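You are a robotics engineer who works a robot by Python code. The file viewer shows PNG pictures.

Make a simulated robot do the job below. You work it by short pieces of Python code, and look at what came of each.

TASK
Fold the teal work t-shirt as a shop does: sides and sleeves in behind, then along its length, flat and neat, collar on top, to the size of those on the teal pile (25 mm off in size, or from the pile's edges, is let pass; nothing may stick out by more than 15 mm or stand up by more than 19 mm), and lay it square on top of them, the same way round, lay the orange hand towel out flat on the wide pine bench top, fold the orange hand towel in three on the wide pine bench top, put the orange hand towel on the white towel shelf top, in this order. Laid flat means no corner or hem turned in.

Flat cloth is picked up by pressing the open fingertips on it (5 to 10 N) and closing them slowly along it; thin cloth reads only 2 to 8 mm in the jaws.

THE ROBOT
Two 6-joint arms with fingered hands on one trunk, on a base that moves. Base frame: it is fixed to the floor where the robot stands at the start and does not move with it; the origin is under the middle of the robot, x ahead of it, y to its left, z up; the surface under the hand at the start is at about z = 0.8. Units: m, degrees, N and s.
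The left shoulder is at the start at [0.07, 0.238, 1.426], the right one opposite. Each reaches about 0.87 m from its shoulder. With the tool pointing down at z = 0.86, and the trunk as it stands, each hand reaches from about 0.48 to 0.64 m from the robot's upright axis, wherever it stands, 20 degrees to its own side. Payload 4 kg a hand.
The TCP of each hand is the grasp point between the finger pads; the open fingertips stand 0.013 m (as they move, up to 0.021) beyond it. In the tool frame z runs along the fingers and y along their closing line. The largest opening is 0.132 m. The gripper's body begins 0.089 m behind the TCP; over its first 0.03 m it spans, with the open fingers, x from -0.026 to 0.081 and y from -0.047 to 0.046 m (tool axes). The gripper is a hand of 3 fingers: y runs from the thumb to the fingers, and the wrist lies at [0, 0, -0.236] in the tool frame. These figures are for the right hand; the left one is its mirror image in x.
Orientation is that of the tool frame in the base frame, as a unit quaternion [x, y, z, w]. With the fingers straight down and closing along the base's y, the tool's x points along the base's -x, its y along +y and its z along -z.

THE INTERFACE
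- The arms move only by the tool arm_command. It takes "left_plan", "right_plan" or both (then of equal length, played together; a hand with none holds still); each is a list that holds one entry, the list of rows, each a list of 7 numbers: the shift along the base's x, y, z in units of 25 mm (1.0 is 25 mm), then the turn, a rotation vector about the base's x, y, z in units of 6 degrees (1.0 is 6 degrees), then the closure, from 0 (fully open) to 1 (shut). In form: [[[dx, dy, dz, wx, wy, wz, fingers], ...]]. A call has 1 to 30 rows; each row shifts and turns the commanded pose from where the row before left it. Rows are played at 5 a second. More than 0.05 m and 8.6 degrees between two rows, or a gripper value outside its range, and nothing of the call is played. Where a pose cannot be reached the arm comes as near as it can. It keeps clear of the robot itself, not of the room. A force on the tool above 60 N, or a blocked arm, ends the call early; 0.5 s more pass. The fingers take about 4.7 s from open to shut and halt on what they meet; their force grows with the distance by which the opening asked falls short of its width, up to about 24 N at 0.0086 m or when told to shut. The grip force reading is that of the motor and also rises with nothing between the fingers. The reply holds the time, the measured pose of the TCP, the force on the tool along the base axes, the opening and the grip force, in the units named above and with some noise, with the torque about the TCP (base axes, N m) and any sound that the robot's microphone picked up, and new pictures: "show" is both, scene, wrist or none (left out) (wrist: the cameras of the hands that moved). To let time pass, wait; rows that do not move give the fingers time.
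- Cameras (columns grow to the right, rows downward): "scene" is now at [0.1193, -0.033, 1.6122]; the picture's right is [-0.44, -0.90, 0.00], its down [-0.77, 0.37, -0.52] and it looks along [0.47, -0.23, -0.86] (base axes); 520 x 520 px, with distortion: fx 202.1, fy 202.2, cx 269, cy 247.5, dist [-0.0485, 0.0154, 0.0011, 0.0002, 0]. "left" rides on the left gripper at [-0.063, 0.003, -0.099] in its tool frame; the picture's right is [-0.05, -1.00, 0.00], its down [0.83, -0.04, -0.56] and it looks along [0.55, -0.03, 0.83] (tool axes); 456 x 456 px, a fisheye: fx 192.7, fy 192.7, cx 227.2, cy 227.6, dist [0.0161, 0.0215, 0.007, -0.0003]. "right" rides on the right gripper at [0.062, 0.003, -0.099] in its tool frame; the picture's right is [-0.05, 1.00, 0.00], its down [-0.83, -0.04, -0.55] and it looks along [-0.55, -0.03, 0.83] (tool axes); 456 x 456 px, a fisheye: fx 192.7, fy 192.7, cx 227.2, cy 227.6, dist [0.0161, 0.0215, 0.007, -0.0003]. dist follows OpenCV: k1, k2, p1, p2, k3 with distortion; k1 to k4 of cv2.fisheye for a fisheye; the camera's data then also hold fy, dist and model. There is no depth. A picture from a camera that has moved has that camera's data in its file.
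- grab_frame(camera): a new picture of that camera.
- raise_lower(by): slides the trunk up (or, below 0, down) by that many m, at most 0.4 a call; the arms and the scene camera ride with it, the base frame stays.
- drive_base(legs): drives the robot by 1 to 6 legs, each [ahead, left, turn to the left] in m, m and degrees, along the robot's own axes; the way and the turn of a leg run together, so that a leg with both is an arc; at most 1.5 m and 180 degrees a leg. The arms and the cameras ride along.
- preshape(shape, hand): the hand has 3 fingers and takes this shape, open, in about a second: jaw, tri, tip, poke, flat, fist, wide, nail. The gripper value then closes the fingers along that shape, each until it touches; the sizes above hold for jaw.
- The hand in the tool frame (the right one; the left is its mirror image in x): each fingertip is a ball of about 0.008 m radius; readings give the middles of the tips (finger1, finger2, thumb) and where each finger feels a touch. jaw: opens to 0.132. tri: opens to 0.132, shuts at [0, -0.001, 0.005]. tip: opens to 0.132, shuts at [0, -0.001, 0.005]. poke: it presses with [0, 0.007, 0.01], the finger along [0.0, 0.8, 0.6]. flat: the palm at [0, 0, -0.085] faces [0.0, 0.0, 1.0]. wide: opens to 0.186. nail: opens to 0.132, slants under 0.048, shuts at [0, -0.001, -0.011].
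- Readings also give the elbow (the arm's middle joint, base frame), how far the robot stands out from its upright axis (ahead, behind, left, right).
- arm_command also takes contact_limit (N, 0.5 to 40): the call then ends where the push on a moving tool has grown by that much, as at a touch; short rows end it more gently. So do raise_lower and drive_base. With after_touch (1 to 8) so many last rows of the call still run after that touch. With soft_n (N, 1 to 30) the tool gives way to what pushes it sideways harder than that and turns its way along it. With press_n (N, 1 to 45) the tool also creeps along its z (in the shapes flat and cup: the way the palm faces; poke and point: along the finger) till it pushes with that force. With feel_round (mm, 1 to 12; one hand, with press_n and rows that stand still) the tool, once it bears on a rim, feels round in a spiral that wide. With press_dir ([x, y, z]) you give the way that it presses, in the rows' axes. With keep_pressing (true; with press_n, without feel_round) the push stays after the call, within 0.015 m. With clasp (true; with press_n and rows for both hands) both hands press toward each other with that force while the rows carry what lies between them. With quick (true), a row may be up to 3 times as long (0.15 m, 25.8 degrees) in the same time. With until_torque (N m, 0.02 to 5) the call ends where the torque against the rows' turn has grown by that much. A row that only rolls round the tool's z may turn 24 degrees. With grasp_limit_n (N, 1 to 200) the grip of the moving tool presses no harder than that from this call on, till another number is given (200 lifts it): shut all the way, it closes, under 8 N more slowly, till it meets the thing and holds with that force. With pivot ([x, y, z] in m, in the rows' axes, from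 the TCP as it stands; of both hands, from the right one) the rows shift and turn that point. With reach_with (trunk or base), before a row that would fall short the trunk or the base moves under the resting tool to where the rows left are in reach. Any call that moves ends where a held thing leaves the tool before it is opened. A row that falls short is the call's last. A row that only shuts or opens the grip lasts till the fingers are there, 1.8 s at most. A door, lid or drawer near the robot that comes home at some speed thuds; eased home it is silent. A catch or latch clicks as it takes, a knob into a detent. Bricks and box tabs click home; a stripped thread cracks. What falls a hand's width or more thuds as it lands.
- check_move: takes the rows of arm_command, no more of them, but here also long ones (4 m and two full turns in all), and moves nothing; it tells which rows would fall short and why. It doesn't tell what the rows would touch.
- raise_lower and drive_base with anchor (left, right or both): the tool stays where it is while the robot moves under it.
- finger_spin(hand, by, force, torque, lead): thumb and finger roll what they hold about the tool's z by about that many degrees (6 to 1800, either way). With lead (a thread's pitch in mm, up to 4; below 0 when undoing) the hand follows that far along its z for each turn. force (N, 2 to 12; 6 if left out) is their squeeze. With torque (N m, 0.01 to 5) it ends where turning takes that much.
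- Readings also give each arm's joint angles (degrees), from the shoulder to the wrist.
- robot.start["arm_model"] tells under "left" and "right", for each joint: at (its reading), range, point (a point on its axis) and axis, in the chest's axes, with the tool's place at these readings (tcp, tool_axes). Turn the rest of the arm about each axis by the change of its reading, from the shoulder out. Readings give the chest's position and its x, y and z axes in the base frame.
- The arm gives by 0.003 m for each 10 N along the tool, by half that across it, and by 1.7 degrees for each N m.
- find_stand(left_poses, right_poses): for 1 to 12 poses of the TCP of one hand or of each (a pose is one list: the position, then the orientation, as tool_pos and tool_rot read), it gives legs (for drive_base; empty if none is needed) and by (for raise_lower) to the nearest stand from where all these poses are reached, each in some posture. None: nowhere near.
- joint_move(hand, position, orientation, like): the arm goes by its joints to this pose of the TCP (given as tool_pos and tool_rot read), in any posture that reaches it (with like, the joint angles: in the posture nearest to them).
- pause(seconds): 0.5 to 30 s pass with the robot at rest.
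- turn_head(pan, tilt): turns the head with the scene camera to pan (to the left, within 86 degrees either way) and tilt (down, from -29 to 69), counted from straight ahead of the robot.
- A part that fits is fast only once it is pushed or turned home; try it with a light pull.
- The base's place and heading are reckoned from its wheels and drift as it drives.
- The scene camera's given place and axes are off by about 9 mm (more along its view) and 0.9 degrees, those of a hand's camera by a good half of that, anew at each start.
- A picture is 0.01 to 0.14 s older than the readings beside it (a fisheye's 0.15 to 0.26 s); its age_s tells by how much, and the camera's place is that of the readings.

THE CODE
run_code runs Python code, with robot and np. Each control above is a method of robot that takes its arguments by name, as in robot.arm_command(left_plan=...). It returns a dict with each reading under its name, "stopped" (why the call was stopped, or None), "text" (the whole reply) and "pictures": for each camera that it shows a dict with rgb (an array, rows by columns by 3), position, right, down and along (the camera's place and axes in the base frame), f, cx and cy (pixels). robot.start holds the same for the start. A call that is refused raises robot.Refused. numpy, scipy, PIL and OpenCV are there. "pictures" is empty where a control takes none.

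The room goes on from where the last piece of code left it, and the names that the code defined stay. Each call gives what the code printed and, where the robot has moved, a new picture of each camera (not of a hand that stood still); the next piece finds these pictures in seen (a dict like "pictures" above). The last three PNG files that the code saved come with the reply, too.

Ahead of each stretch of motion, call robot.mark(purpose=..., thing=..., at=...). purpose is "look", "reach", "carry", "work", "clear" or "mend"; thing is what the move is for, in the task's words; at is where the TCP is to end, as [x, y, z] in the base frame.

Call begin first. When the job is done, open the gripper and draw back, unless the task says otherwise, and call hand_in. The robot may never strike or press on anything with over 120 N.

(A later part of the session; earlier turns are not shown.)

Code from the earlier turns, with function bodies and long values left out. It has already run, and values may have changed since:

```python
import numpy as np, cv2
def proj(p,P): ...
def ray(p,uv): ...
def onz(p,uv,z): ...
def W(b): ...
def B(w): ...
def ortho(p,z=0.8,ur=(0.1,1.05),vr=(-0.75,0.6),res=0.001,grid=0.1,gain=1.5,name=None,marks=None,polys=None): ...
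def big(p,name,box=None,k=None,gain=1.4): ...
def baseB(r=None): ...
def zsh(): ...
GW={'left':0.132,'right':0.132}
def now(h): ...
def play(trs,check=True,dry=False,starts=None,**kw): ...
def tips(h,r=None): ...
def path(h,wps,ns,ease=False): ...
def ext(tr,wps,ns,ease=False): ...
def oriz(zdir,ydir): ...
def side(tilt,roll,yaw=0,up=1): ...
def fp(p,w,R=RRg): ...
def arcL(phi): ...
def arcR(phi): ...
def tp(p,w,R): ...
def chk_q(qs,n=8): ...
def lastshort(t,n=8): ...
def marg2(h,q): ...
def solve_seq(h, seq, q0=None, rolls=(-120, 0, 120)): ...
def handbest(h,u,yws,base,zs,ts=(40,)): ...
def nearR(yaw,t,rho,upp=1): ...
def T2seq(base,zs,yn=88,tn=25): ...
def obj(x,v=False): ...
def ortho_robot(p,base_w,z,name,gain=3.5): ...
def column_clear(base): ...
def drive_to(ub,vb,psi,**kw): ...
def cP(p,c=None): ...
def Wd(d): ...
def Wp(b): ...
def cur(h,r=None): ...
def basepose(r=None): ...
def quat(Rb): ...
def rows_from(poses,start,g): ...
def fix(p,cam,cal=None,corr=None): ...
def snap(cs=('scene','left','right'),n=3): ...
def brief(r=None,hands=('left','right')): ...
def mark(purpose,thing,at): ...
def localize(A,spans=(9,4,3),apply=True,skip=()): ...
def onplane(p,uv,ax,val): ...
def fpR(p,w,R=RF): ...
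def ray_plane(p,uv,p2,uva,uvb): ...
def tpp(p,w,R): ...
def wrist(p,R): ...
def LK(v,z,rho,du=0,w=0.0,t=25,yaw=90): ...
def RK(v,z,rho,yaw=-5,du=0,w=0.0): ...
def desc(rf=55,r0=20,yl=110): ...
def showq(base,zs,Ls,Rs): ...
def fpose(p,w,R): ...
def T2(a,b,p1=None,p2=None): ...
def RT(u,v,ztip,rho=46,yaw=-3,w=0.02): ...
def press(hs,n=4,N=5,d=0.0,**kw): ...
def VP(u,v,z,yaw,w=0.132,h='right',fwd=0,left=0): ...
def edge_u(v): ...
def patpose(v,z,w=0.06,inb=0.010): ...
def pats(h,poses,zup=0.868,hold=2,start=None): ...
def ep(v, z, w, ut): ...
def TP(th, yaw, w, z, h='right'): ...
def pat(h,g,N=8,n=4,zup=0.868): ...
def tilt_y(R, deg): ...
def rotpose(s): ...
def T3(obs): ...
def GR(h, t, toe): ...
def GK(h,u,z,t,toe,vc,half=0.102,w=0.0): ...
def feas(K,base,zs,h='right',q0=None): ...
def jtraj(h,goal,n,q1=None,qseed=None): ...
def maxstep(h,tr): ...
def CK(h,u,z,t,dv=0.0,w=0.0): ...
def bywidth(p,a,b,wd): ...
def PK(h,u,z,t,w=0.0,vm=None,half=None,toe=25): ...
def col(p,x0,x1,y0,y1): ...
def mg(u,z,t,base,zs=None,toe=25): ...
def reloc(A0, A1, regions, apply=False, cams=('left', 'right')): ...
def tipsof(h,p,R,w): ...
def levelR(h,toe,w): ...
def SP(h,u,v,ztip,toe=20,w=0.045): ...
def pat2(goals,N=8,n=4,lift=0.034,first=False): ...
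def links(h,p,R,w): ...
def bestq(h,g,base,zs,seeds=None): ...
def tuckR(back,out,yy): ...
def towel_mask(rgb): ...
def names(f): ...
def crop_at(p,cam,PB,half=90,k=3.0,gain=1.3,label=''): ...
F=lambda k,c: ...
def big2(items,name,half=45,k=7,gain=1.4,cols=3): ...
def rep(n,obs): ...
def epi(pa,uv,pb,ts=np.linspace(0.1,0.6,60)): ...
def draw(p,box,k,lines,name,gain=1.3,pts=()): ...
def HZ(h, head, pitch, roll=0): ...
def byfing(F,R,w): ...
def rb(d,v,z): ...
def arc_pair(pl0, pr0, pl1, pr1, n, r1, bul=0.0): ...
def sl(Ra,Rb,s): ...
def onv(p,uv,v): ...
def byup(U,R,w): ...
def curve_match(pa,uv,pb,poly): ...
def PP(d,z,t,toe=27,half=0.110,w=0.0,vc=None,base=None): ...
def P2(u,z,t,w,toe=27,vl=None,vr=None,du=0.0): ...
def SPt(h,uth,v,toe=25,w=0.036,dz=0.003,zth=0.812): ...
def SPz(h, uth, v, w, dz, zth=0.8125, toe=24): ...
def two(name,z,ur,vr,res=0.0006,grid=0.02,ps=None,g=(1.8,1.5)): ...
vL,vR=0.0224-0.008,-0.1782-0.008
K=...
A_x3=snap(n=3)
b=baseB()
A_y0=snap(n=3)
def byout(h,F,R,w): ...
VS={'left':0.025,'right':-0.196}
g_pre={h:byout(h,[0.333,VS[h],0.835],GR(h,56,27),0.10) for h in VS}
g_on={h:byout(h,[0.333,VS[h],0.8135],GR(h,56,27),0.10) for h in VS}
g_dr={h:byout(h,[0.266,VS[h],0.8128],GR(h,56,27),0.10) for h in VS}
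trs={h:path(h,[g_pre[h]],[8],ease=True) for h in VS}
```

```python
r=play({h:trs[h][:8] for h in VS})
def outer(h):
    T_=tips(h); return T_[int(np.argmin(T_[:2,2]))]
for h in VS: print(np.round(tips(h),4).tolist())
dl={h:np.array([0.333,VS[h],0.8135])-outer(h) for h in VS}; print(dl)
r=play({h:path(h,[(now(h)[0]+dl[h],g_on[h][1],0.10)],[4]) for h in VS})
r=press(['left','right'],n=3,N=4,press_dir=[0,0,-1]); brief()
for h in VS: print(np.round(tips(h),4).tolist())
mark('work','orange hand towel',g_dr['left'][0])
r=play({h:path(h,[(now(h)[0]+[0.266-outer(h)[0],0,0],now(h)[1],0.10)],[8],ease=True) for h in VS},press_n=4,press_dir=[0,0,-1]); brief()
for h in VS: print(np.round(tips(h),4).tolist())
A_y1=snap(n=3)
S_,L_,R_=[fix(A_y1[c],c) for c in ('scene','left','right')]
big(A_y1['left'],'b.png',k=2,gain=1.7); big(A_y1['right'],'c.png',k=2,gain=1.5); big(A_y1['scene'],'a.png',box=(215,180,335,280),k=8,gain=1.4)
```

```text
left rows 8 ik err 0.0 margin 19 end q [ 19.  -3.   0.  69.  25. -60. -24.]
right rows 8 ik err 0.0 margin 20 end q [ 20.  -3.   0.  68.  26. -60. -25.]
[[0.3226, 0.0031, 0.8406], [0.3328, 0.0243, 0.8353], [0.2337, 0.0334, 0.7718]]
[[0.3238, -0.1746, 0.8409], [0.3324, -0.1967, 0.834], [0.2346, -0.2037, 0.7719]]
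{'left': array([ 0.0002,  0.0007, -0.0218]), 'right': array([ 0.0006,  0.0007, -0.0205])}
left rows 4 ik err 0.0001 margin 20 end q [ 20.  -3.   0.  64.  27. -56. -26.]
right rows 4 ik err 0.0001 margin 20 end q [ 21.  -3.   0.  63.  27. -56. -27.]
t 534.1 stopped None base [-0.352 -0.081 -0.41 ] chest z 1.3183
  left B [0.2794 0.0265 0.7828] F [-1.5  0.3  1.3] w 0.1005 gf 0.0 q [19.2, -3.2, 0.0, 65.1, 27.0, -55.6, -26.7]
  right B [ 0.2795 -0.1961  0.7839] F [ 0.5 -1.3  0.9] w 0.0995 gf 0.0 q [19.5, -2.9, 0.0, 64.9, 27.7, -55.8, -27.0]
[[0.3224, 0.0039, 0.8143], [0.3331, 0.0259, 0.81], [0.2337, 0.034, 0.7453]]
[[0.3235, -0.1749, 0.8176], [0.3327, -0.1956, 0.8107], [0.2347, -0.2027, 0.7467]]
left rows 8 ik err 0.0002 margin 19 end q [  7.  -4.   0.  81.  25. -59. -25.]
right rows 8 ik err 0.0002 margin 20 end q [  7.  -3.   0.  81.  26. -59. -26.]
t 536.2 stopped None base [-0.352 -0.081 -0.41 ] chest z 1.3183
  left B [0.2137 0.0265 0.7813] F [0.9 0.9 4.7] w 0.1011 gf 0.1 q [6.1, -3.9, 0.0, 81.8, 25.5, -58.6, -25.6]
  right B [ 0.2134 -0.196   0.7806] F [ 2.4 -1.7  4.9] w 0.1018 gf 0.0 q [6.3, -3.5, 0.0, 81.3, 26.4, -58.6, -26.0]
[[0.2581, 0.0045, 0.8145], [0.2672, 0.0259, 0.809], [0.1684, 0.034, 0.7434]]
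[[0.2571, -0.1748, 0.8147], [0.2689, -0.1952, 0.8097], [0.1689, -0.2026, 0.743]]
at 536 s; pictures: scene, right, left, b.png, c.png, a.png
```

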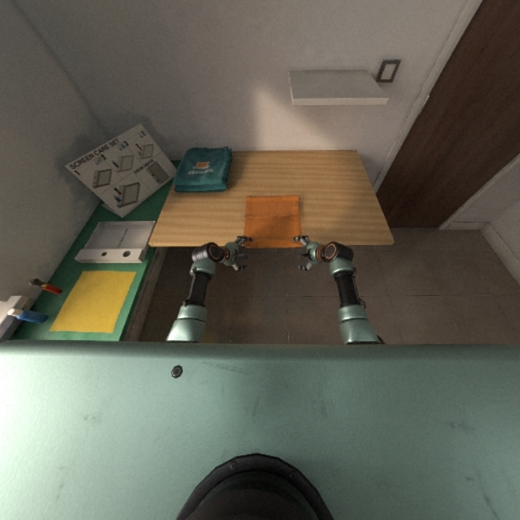

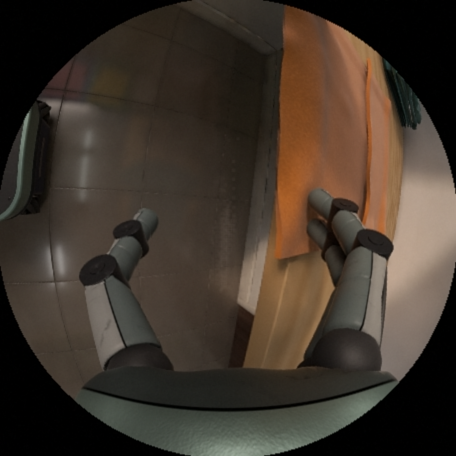

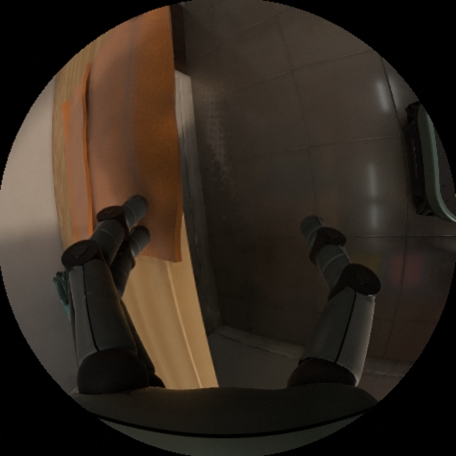

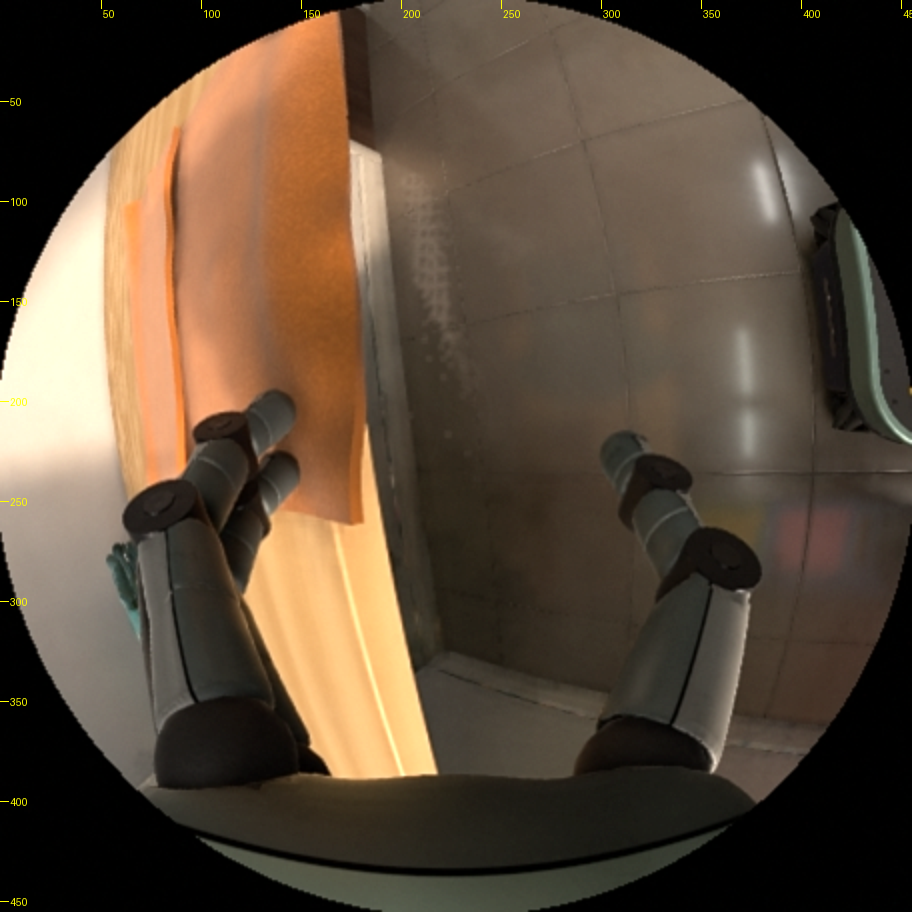

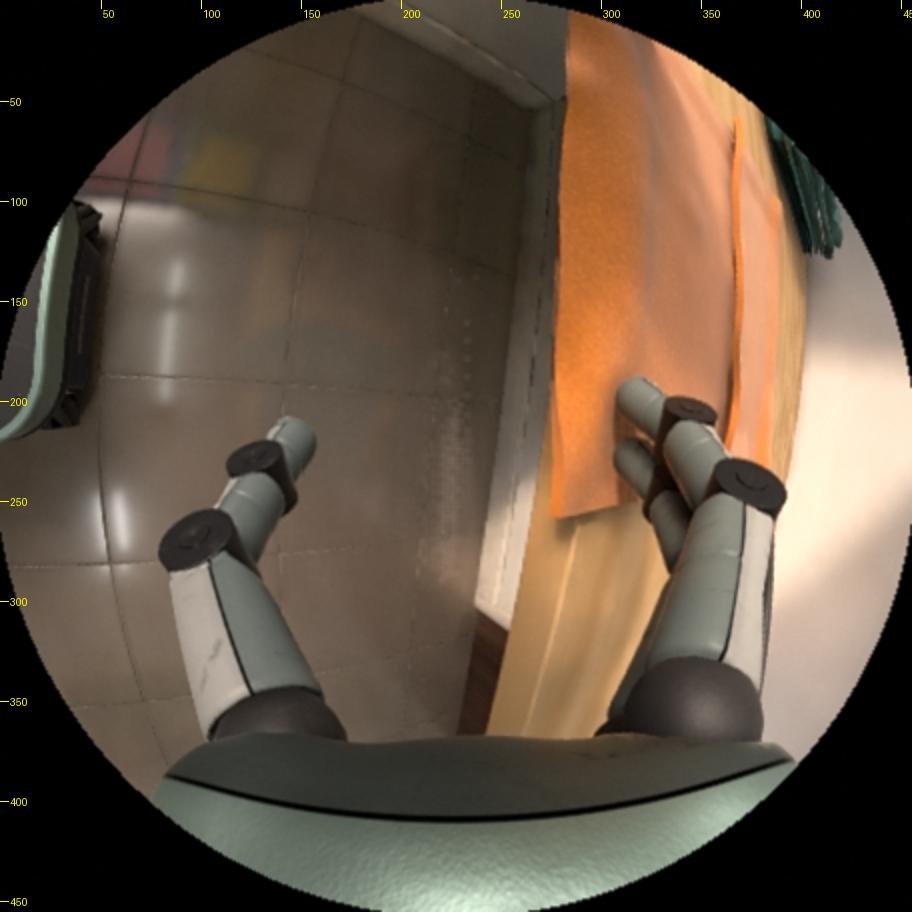

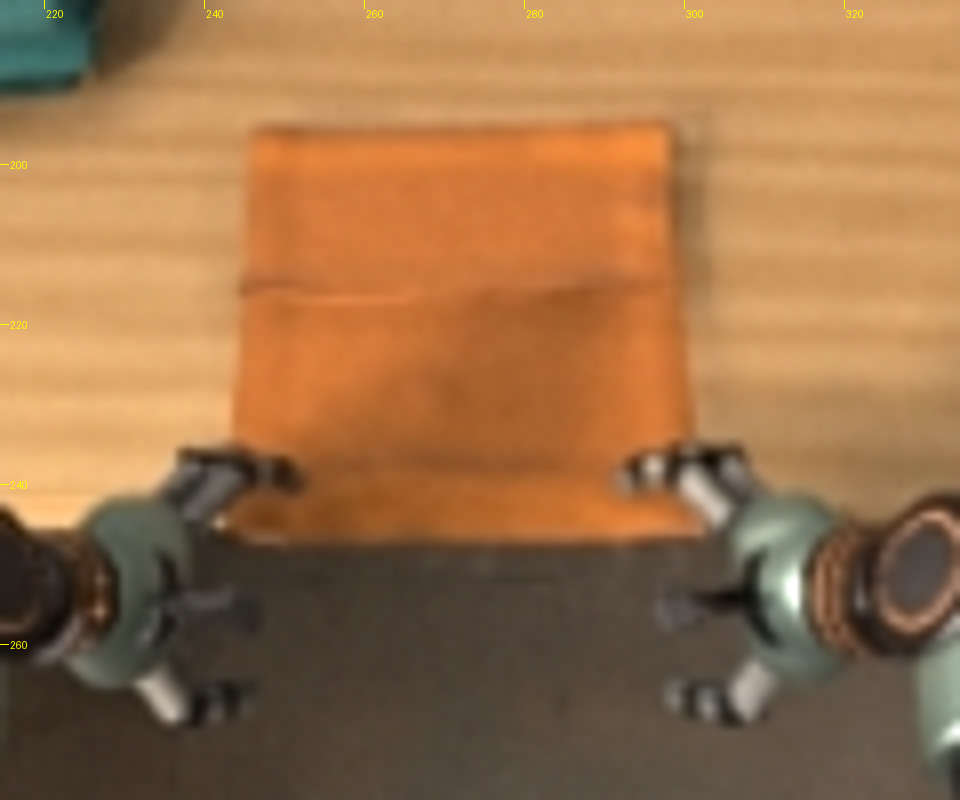

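```python
import inspect
A=snap(('scene','left','right'),3)
S_,L_,R_=[fix(A[c],c) for c in ('scene','left','right')]
big(L_,'l.png',k=2); big(R_,'r.png',k=2)
ortho(S_,z=0.804,ur=(0.12,0.7),vr=(-0.35,0.2),res=0.0006,grid=0.05,gain=1.5,name='s.png')
brief()
for h in ('left','right'): print(h,np.round(tips(h),4))
print(GW, baseB(), zsh())
```

```text
t 536.2 stopped None base [-0.352 -0.081 -0.41 ] chest z 1.3183
  left B [0.2137 0.0265 0.7813] F [0.9 0.9 4.7] w 0.1011 gf 0.1 q [6.1, -3.9, 0.0, 81.8, 25.5, -58.6, -25.6]
  right B [ 0.2134 -0.196   0.7806] F [ 2.4 -1.7  4.9] w 0.1018 gf 0.0 q [6.3, -3.5, 0.0, 81.3, 26.4, -58.6, -26.0]
left [[0.2581 0.0045 0.8145]
 [0.2672 0.0259 0.809 ]
 [0.1684 0.034  0.7434]]
right [[ 0.2571 -0.1748  0.8147]
 [ 0.2689 -0.1952  0.8097]
 [ 0.1689 -0.2026  0.743 ]]
{'left': np.float64(0.1), 'right': np.float64(0.1)} (np.float64(-0.35233537121368635), np.float64(-0.08107461693085104), np.float64(-0.4096814055564906)) 1.3183
at 536 s; pictures: l.png, r.png, s.png
```

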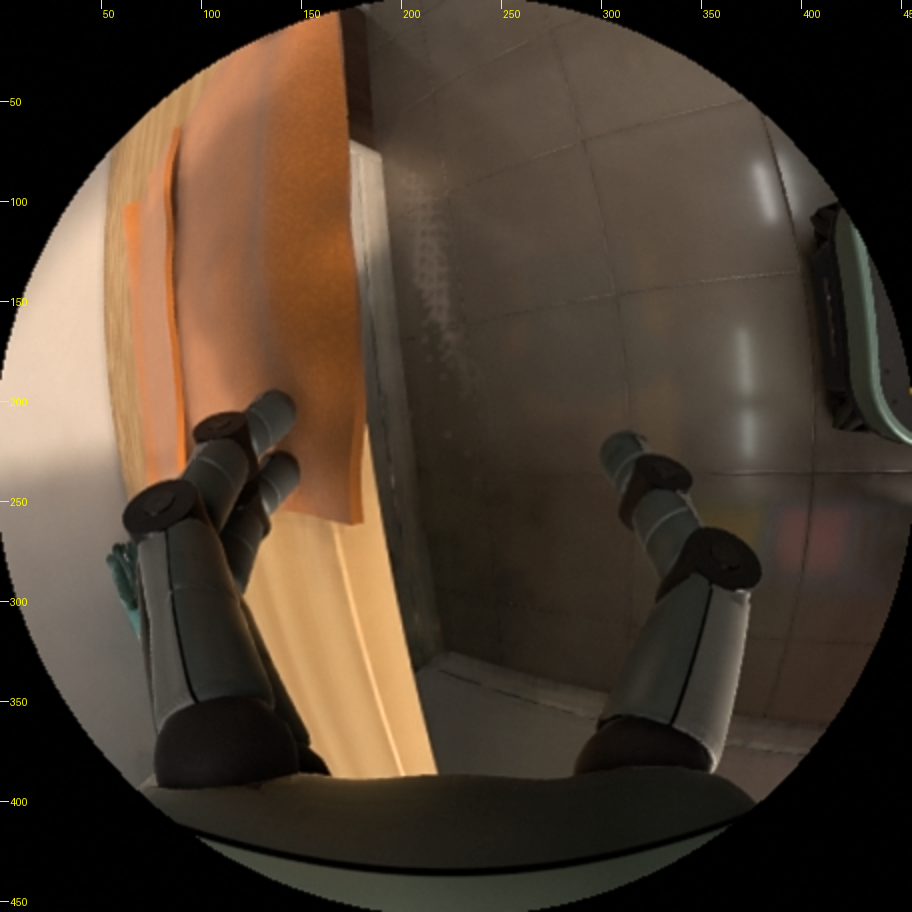

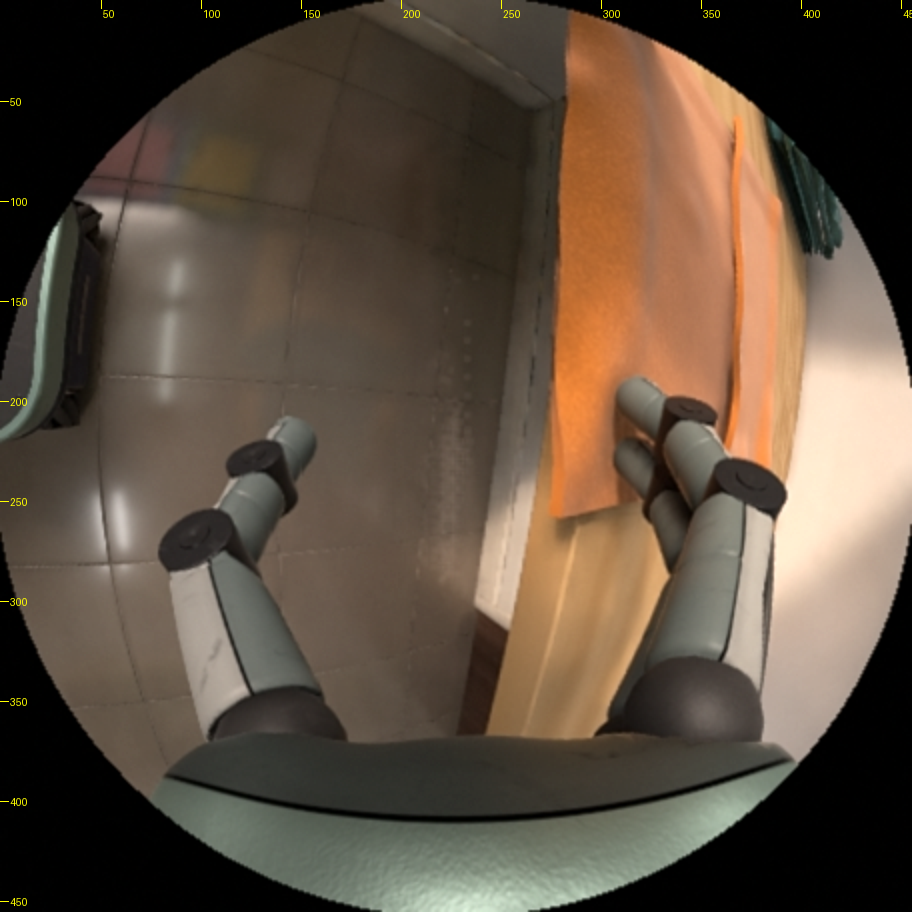

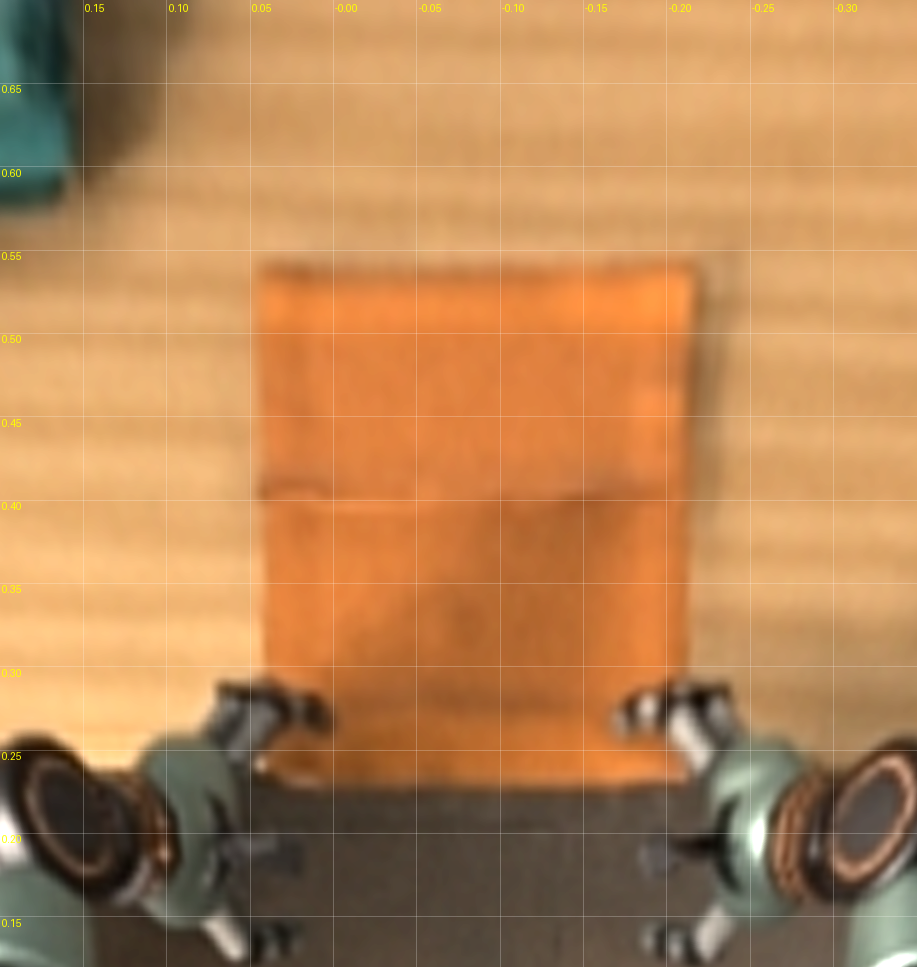

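```python
vL,vR=0.022,-0.193
def clr(h,g):
    P_,r_=links(h,*g); o=[]
    for p,r in zip(P_,r_):
        du=max(0.2557-p[0],0); dz=max(0.777-p[2],p[2]-0.800,0); o.append(np.hypot(du,dz)-r)
    return np.round(np.array(o)*1000)
G1=P2(0.2405,0.805,28,0.034); G2=P2(0.2415,0.806,28,0.004)
trs={}
for h in ('left','right'):
    F0=outer(h)+[0,0,0.001]; T1=tipsof(h,*G1[h]); F1=T1[int(np.argmin(T1[:2,2]))]
    o=0 if np.allclose(F0-[0,0,0.001],tips(h)[0]) else 1
    F1=T1[o]; tr=[]; n=13
    for i in range(1,n+1):
        s=i/n; e=s*s*(3-2*s); e=0.5*s+0.5*e
        R=GR(h,56+(28-56)*e,27); w=0.10+(0.034-0.10)*s
        F=F0+(F1-F0)*np.array([e,e,min(1,0.25+s) if False else s**0.6])
        T_=tipsof(h,np.zeros(3),R,w); tr.append((F-T_[o],R,w))
    trs[h]=tr
    for g in tr[::3]+[G2[h]]: print(h,np.round(g[0],3),round(g[2],3),np.round(tipsof(h,*g)[[o,2]],3).tolist(),clr(h,g)[:12])
print(play(trs,dry=True))
```

```text
left [0.216 0.026 0.787] 0.095 [[0.267, 0.026, 0.813], [0.174, 0.033, 0.75]] [ 78.  91. 111. 106.   5.  24.  47.  76.  12.  30.  54.  86.]
left [0.223 0.025 0.791] 0.08 [[0.266, 0.026, 0.817], [0.191, 0.031, 0.755]] [ 61.  75.  96. 103.   9.  28.  50.  78.  14.  33.  57.  88.]
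left [0.23  0.024 0.794] 0.064 [[0.264, 0.026, 0.82], [0.208, 0.029, 0.76]] [43. 58. 81. 99. 12. 30. 52. 80. 16. 35. 58. 89.]
left [0.236 0.023 0.798] 0.049 [[0.262, 0.026, 0.822], [0.222, 0.026, 0.768]] [27. 43. 67. 95. 14. 32. 53. 82. 17. 36. 59. 91.]
left [0.241 0.022 0.805] 0.034 [[0.261, 0.026, 0.824], [0.233, 0.024, 0.78]] [15. 32. 56. 92. 16. 33. 54. 84. 18. 37. 60. 93.]
left [0.242 0.022 0.806] 0.004 [[0.256, 0.029, 0.812], [0.24, 0.022, 0.794]] [ 8. 24. 49. 91.  4. 22. 45. 84. 10. 28. 52. 93.]
right [ 0.218 -0.196  0.788] 0.095 [[0.269, -0.195, 0.814], [0.176, -0.202, 0.751]] [ 76.  89. 109. 105.  12.  31.  54.  86.   6.  24.  48.  75.]
right [ 0.225 -0.195  0.791] 0.08 [[0.267, -0.196, 0.817], [0.192, -0.201, 0.755]] [ 59.  73.  94. 102.  15.  33.  57.  88.  10.  28.  51.  77.]
right [ 0.231 -0.194  0.794] 0.064 [[0.265, -0.196, 0.82], [0.209, -0.199, 0.76]] [42. 58. 80. 98. 16. 35. 58. 89. 12. 31. 52. 79.]
right [ 0.236 -0.194  0.799] 0.049 [[0.262, -0.197, 0.822], [0.222, -0.197, 0.768]] [26. 43. 66. 95. 17. 36. 59. 91. 14. 32. 53. 81.]
right [ 0.241 -0.193  0.805] 0.034 [[0.261, -0.197, 0.824], [0.233, -0.195, 0.78]] [15. 32. 56. 92. 18. 37. 60. 93. 16. 33. 54. 84.]
right [ 0.242 -0.193  0.806] 0.004 [[0.256, -0.2, 0.812], [0.24, -0.193, 0.794]] [ 8. 24. 49. 91. 10. 28. 52. 93.  4. 22. 45. 84.]
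left rows 13 ik err 0.0002 margin 19 end q [  1.  -4.   0.  79.  49. -31. -58.]
right rows 13 ik err 0.0002 margin 19 end q [  1.  -4.   0.  78.  50. -31. -60.]
True
at 536 s; pictures: scene
```

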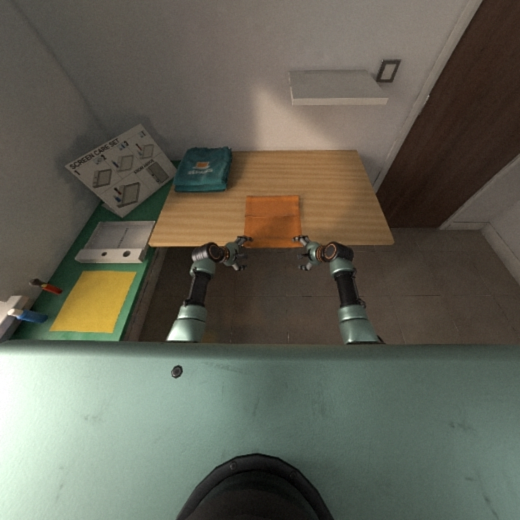

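```python
mark('reach','orange hand towel, near corners',[0.2405,-0.085,0.805])
r=play(trs,grasp_limit_n=16)
brief()
A=snap(('scene','left','right'),3)
S_,L_,R_=[fix(A[c],c) for c in ('scene','left','right')]
big(L_,'l.png',box=(100,130,340,370),k=4); big(R_,'r.png',box=(116,120,356,360),k=4)
for h in ('left','right'): print(h,np.round(tips(h),4))
```

```text
left rows 13 ik err 0.0002 margin 19 end q [  1.  -4.   0.  79.  49. -31. -58.]
right rows 13 ik err 0.0002 margin 19 end q [  1.  -4.   0.  78.  50. -31. -60.]
t 540.1 stopped None base [-0.352 -0.081 -0.41 ] chest z 1.3182
  left B [0.2392 0.0221 0.8011] F [-2.   0.6 -0.8] w 0.0339 gf 0.0 q [0.0, -4.4, 0.0, 79.4, 48.6, -31.1, -57.7]
  right B [ 0.2406 -0.1928  0.8023] F [ 0.9 -1.1  0.4] w 0.0355 gf 0.1 q [0.4, -3.9, 0.0, 79.2, 49.4, -31.5, -58.6]
left [[0.2496 0.0058 0.822 ]
 [0.2594 0.0273 0.8203]
 [0.2306 0.0237 0.7767]]
right [[ 0.2498 -0.176   0.8232]
 [ 0.263  -0.1965  0.8248]
 [ 0.2321 -0.1954  0.7776]]
at 540 s; pictures: scene, right, left, l.png, r.png
```

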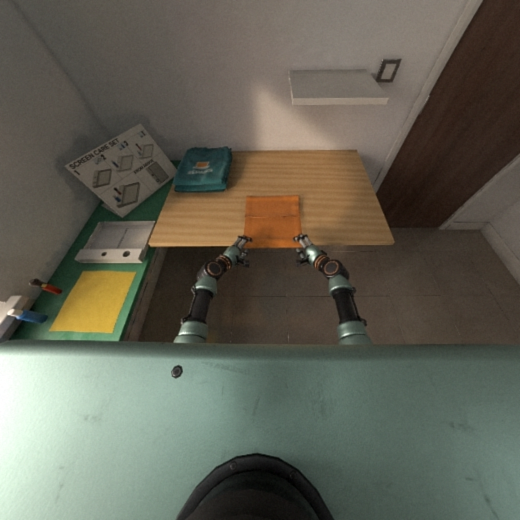

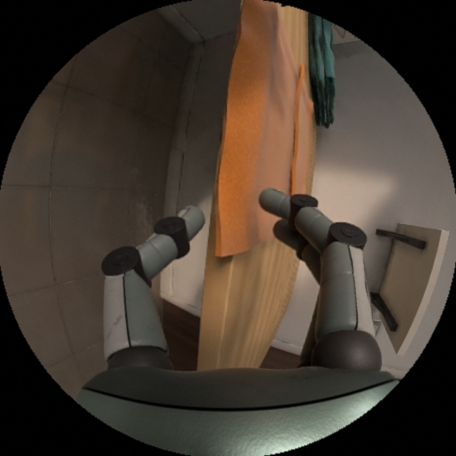

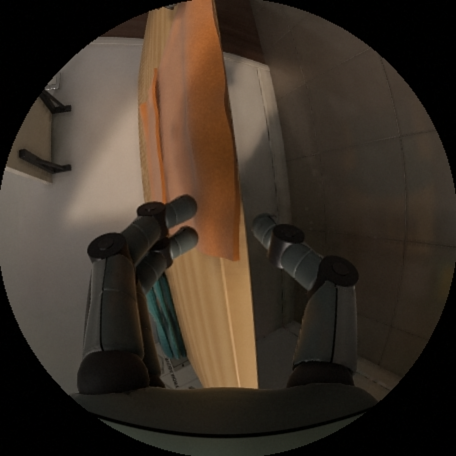

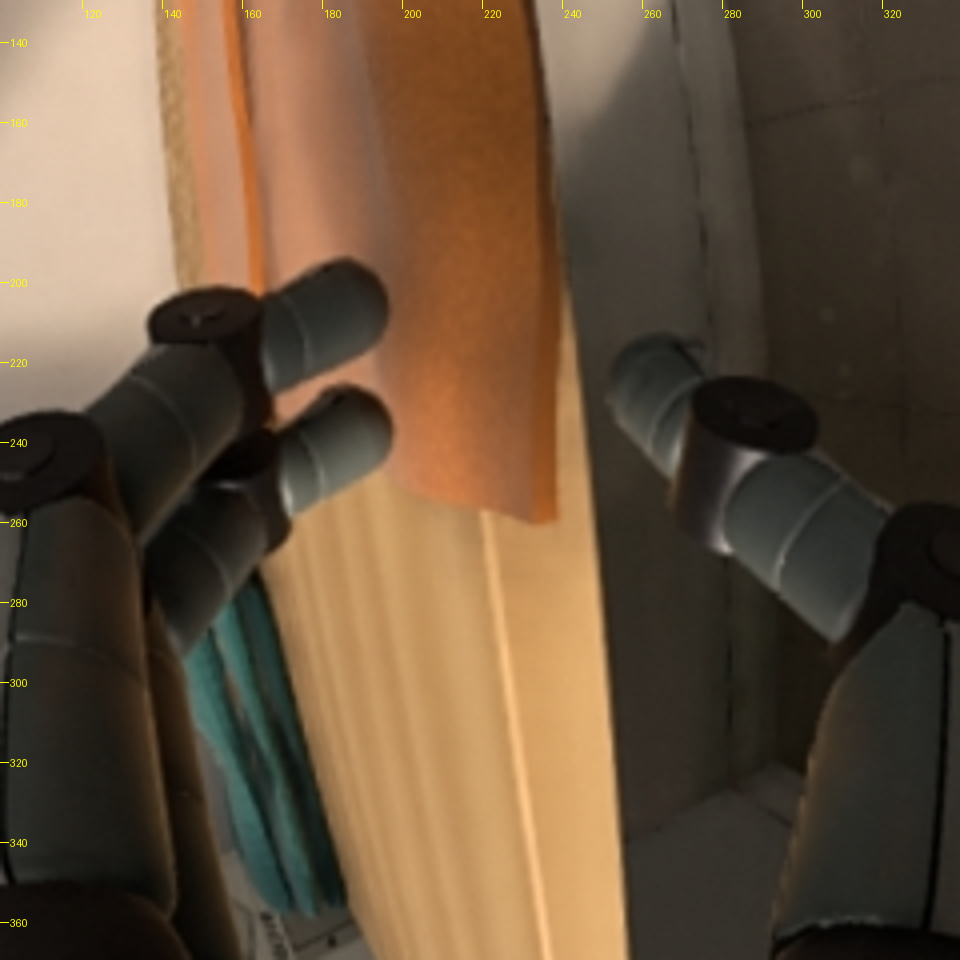

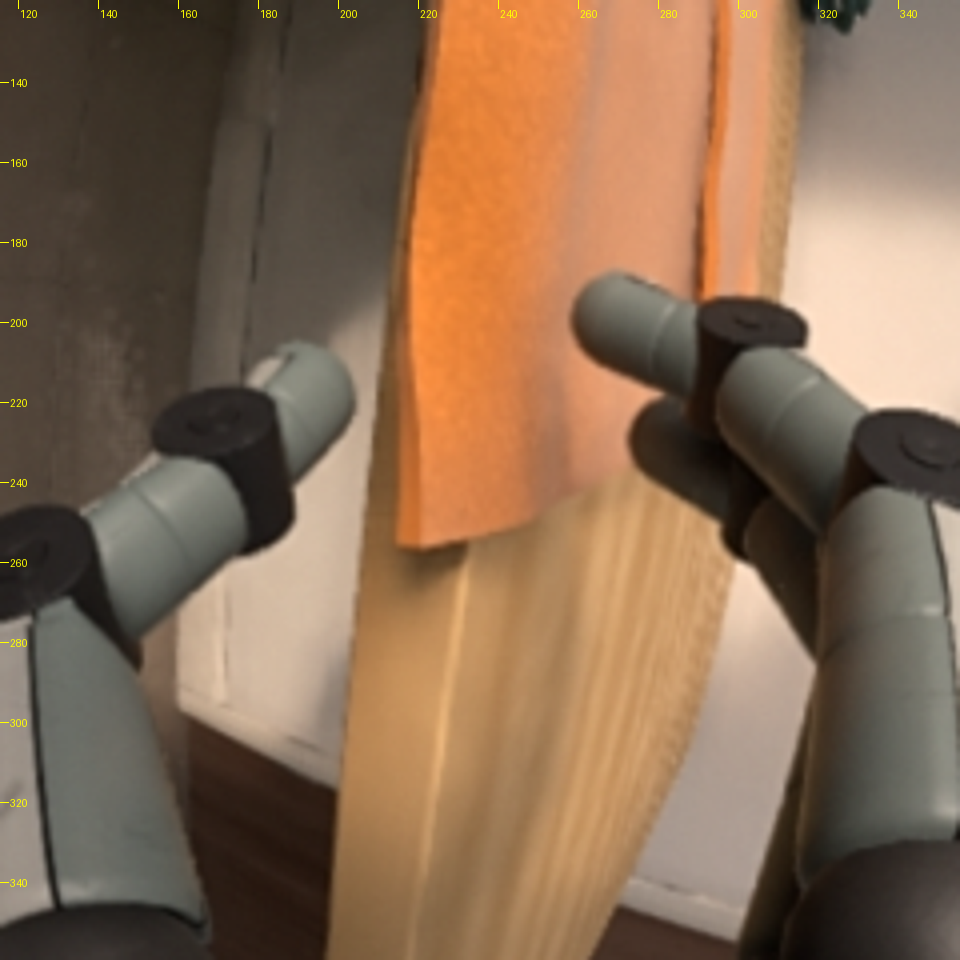

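```python
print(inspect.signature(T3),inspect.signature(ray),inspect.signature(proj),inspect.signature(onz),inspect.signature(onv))
L0=fix(A_y1['left'],'left'); R0=fix(A_y1['right'],'right')
def tri(obs):
    M=np.zeros((3,3)); b=np.zeros(3)
    for p,px in obs:
        d=np.array(ray(p,*px)); d=d.reshape(-1)[-3:]; d/=np.linalg.norm(d); P_=np.eye(3)-np.outer(d,d); M+=P_; b+=P_@np.array(p['position'])
    X=np.linalg.solve(M,b); return np.round(B(X),4),[np.round(np.array(proj(p,X)).ravel()-px,1).tolist() for p,px in obs]
try:
    print(tri([(L0,(178,261)),(L_,(235.5,259.5))])); print(tri([(R0,(278.5,258.5)),(R_,(217.5,256))]))
except Exception as e: print(e)
for nm,p,v in (('L',L_,0.043),('R',R_,-0.214)):
    print(nm,[np.round(np.array(proj(p,W([0.2557,v,z]))).ravel(),1).tolist() for z in(0.8,0.777)])
```

```text
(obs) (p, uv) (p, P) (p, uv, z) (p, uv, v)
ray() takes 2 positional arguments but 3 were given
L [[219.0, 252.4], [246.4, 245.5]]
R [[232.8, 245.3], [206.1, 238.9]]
at 540 s; pictures: none, as the robot has not moved
```

```python
print(T3([(L0,(178,261)),(L_,(235.5,259.5))])); print(T3([(R0,(278.5,258.5)),(R_,(217.5,256))]))
print(B(onv(L_,(235.5,259.5),0.043)) , B(onv(R_,(217.5,256),-0.214)))
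print(onv(L_,(235.5,259.5),0.043) , onv(R_,(217.5,256),-0.214))
```

```text
Traceback (most recent call last):
  File "code232", line 1, in <module>
    print(T3([(L0,(178,261)),(L_,(235.5,259.5))])); print(T3([(R0,(278.5,258.5)),(R_,(217.5,256))]))
          ~~^^^^^^^^^^^^^^^^^^^^^^^^^^^^^^^^^^^^^
  File "code108", line 3, in T3
    X,e=tri(obs); return B(X),np.round(np.array(e)*1000,1)
        ~~~^^^^^
  File "code231", line 6, in tri
    d=np.array(ray(p,*px)); d=d.reshape(-1)[-3:]; d/=np.linalg.norm(d); P_=np.eye(3)-np.outer(d,d); M+=P_; b+=P_@np.array(p['position'])
               ~~~^^^^^^^
TypeError: ray() takes 2 positional arguments but 3 were given
at 540 s; pictures: none, as the robot has not moved
```

```python
print(ray(L_,(235.5,259.5)))
def tri(obs):
    M=np.zeros((3,3)); b=np.zeros(3); Ps=[]
    for p,px in obs:
        d=np.array(ray(p,px),float).reshape(-1)[-3:]; d=d/np.linalg.norm(d); P_=np.eye(3)-np.outer(d,d); M+=P_; b+=P_@np.array(p['position']); Ps.append((P_,np.array(p['position'])))
    X=np.linalg.solve(M,b); return X,[np.linalg.norm(P_@(X-c)) for P_,c in Ps]
print(T3([(L0,(178,261)),(L_,(235.5,259.5))])); print(T3([(R0,(278.5,258.5)),(R_,(217.5,256))]))
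print(onv(L_,(235.5,259.5),0.043) , onv(R_,(217.5,256),-0.214))
print('edge',T3([(L0,(168,263)),(L_,(220.5,258))]),T3([(R0,(287.5,257.5)),(R_,(232.5,255))]))
```

```text
[[ 0.8898 -0.0374 -0.4549]]
(array([0.2609, 0.0534, 0.7847]), array([0.1, 0.1]))
(array([ 0.2643, -0.2274,  0.784 ]), array([0.5, 0.5]))
[0.2329 0.043  0.8   ] [ 0.2248 -0.214   0.8055]
edge (array([0.2505, 0.047 , 0.8016]), array([1.4, 1.4])) (array([ 0.2461, -0.2179,  0.8051]), array([0.1, 0.1]))
at 540 s; pictures: none, as the robot has not moved
```

```python
G2=P2(0.2440,0.806,28,0.0)
trs={}
for h in ('left','right'):
    a=now(h); tr=[]
    for i in range(1,8):
        s=min(1,i/4); tr.append((a[0]+(G2[h][0]-a[0])*s,sl(a[1],G2[h][1],s),max(0,0.034-0.0055*i)))
    trs[h]=tr+[G2[h]]*2
mark('reach','orange hand towel, near corners',[0.244,-0.085,0.806])
r=play(trs,grasp_limit_n=16)
brief()
A=snap(('scene','left','right'),3)
S_,L_,R_=[fix(A[c],c) for c in ('scene','left','right')]
big(L_,'l.png',box=(100,130,340,370),k=4); big(R_,'r.png',box=(116,120,356,360),k=4)
for h in ('left','right'): print(h,np.round(tips(h),4), r.get(h+'_touch'))
print(r['text'][-900:])
```

```text
left rows 9 ik err 0.0001 margin 19 end q [  1.  -4.   0.  78.  49. -31. -58.]
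right rows 9 ik err 0.0001 margin 19 end q [  2.  -4.   0.  78.  50. -31. -59.]
t 542.7 stopped None base [-0.352 -0.081 -0.41 ] chest z 1.3183
  left B [0.2443 0.022  0.8066] F [-1.2  0.5  1.8] w 0.009 gf 16.8 q [0.6, -4.4, 0.0, 79.4, 48.5, -31.1, -57.7]
  right B [ 0.2438 -0.193   0.8063] F [ 1.7 -1.6  1.8] w 0.0093 gf 16.1 q [0.8, -3.9, 0.0, 79.4, 48.6, -31.9, -57.8]
left [[0.2452 0.0091 0.813 ]
 [0.2568 0.0301 0.8132]
 [0.2424 0.0224 0.8002]] None
right [[ 0.2444 -0.1797  0.8125]
 [ 0.258  -0.2005  0.8131]
 [ 0.2411 -0.1936  0.7969]] None
7]
left_elbow: [-0.148, 0.216, 0.999]
right_tool_pos: [0.1442, -0.294, 0.8063]
right_tool_rot: [0.616, 0.592, 0.386, 0.347]
right_ft_force: [1.0, -2.1, 1.8]
right_mean force: [1.05, -1.79, 1.56]
right_torque: [0.13, 0.05, 0.27]
right_grip_width: 0.0093
right_gripper_force: 16.1
right_shape: jaw
right_fingertips: [[0.012, 0.0078, 0.0033], [-0.0126, 0.0111, 0.0047], [0.0, -0.0096, 0.002]]
right_joint angles: [0.8, -3.9, 0.0, 79.4, 48.6, -31.9, -57.8]
right_elbow: [-0.342, -0.167, 0.999]
left joints allow a turn about the tool's z of: [110.0, -230.0]
right joints allow a turn about the tool's z of: [230.0, -110.0]
trunk travel left (down, up): [-0.764, 0.176]
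robot x, y, heading: [-0.3375, 0.0746, -27.2]
stands out: [0.62, 0.27, 0.3, 0.3]
chest position: [-0.335, 0.0722, 1.3183]
chest axes: [[0.891, -0.4541, -0.0016], [0.4541, 0.891, 0.0], [0.0014, -0.0007, 1.0]]
head pan, tilt: [0.0, 58.0]
at 543 s; pictures: scene, right, left, l.png, r.png
```

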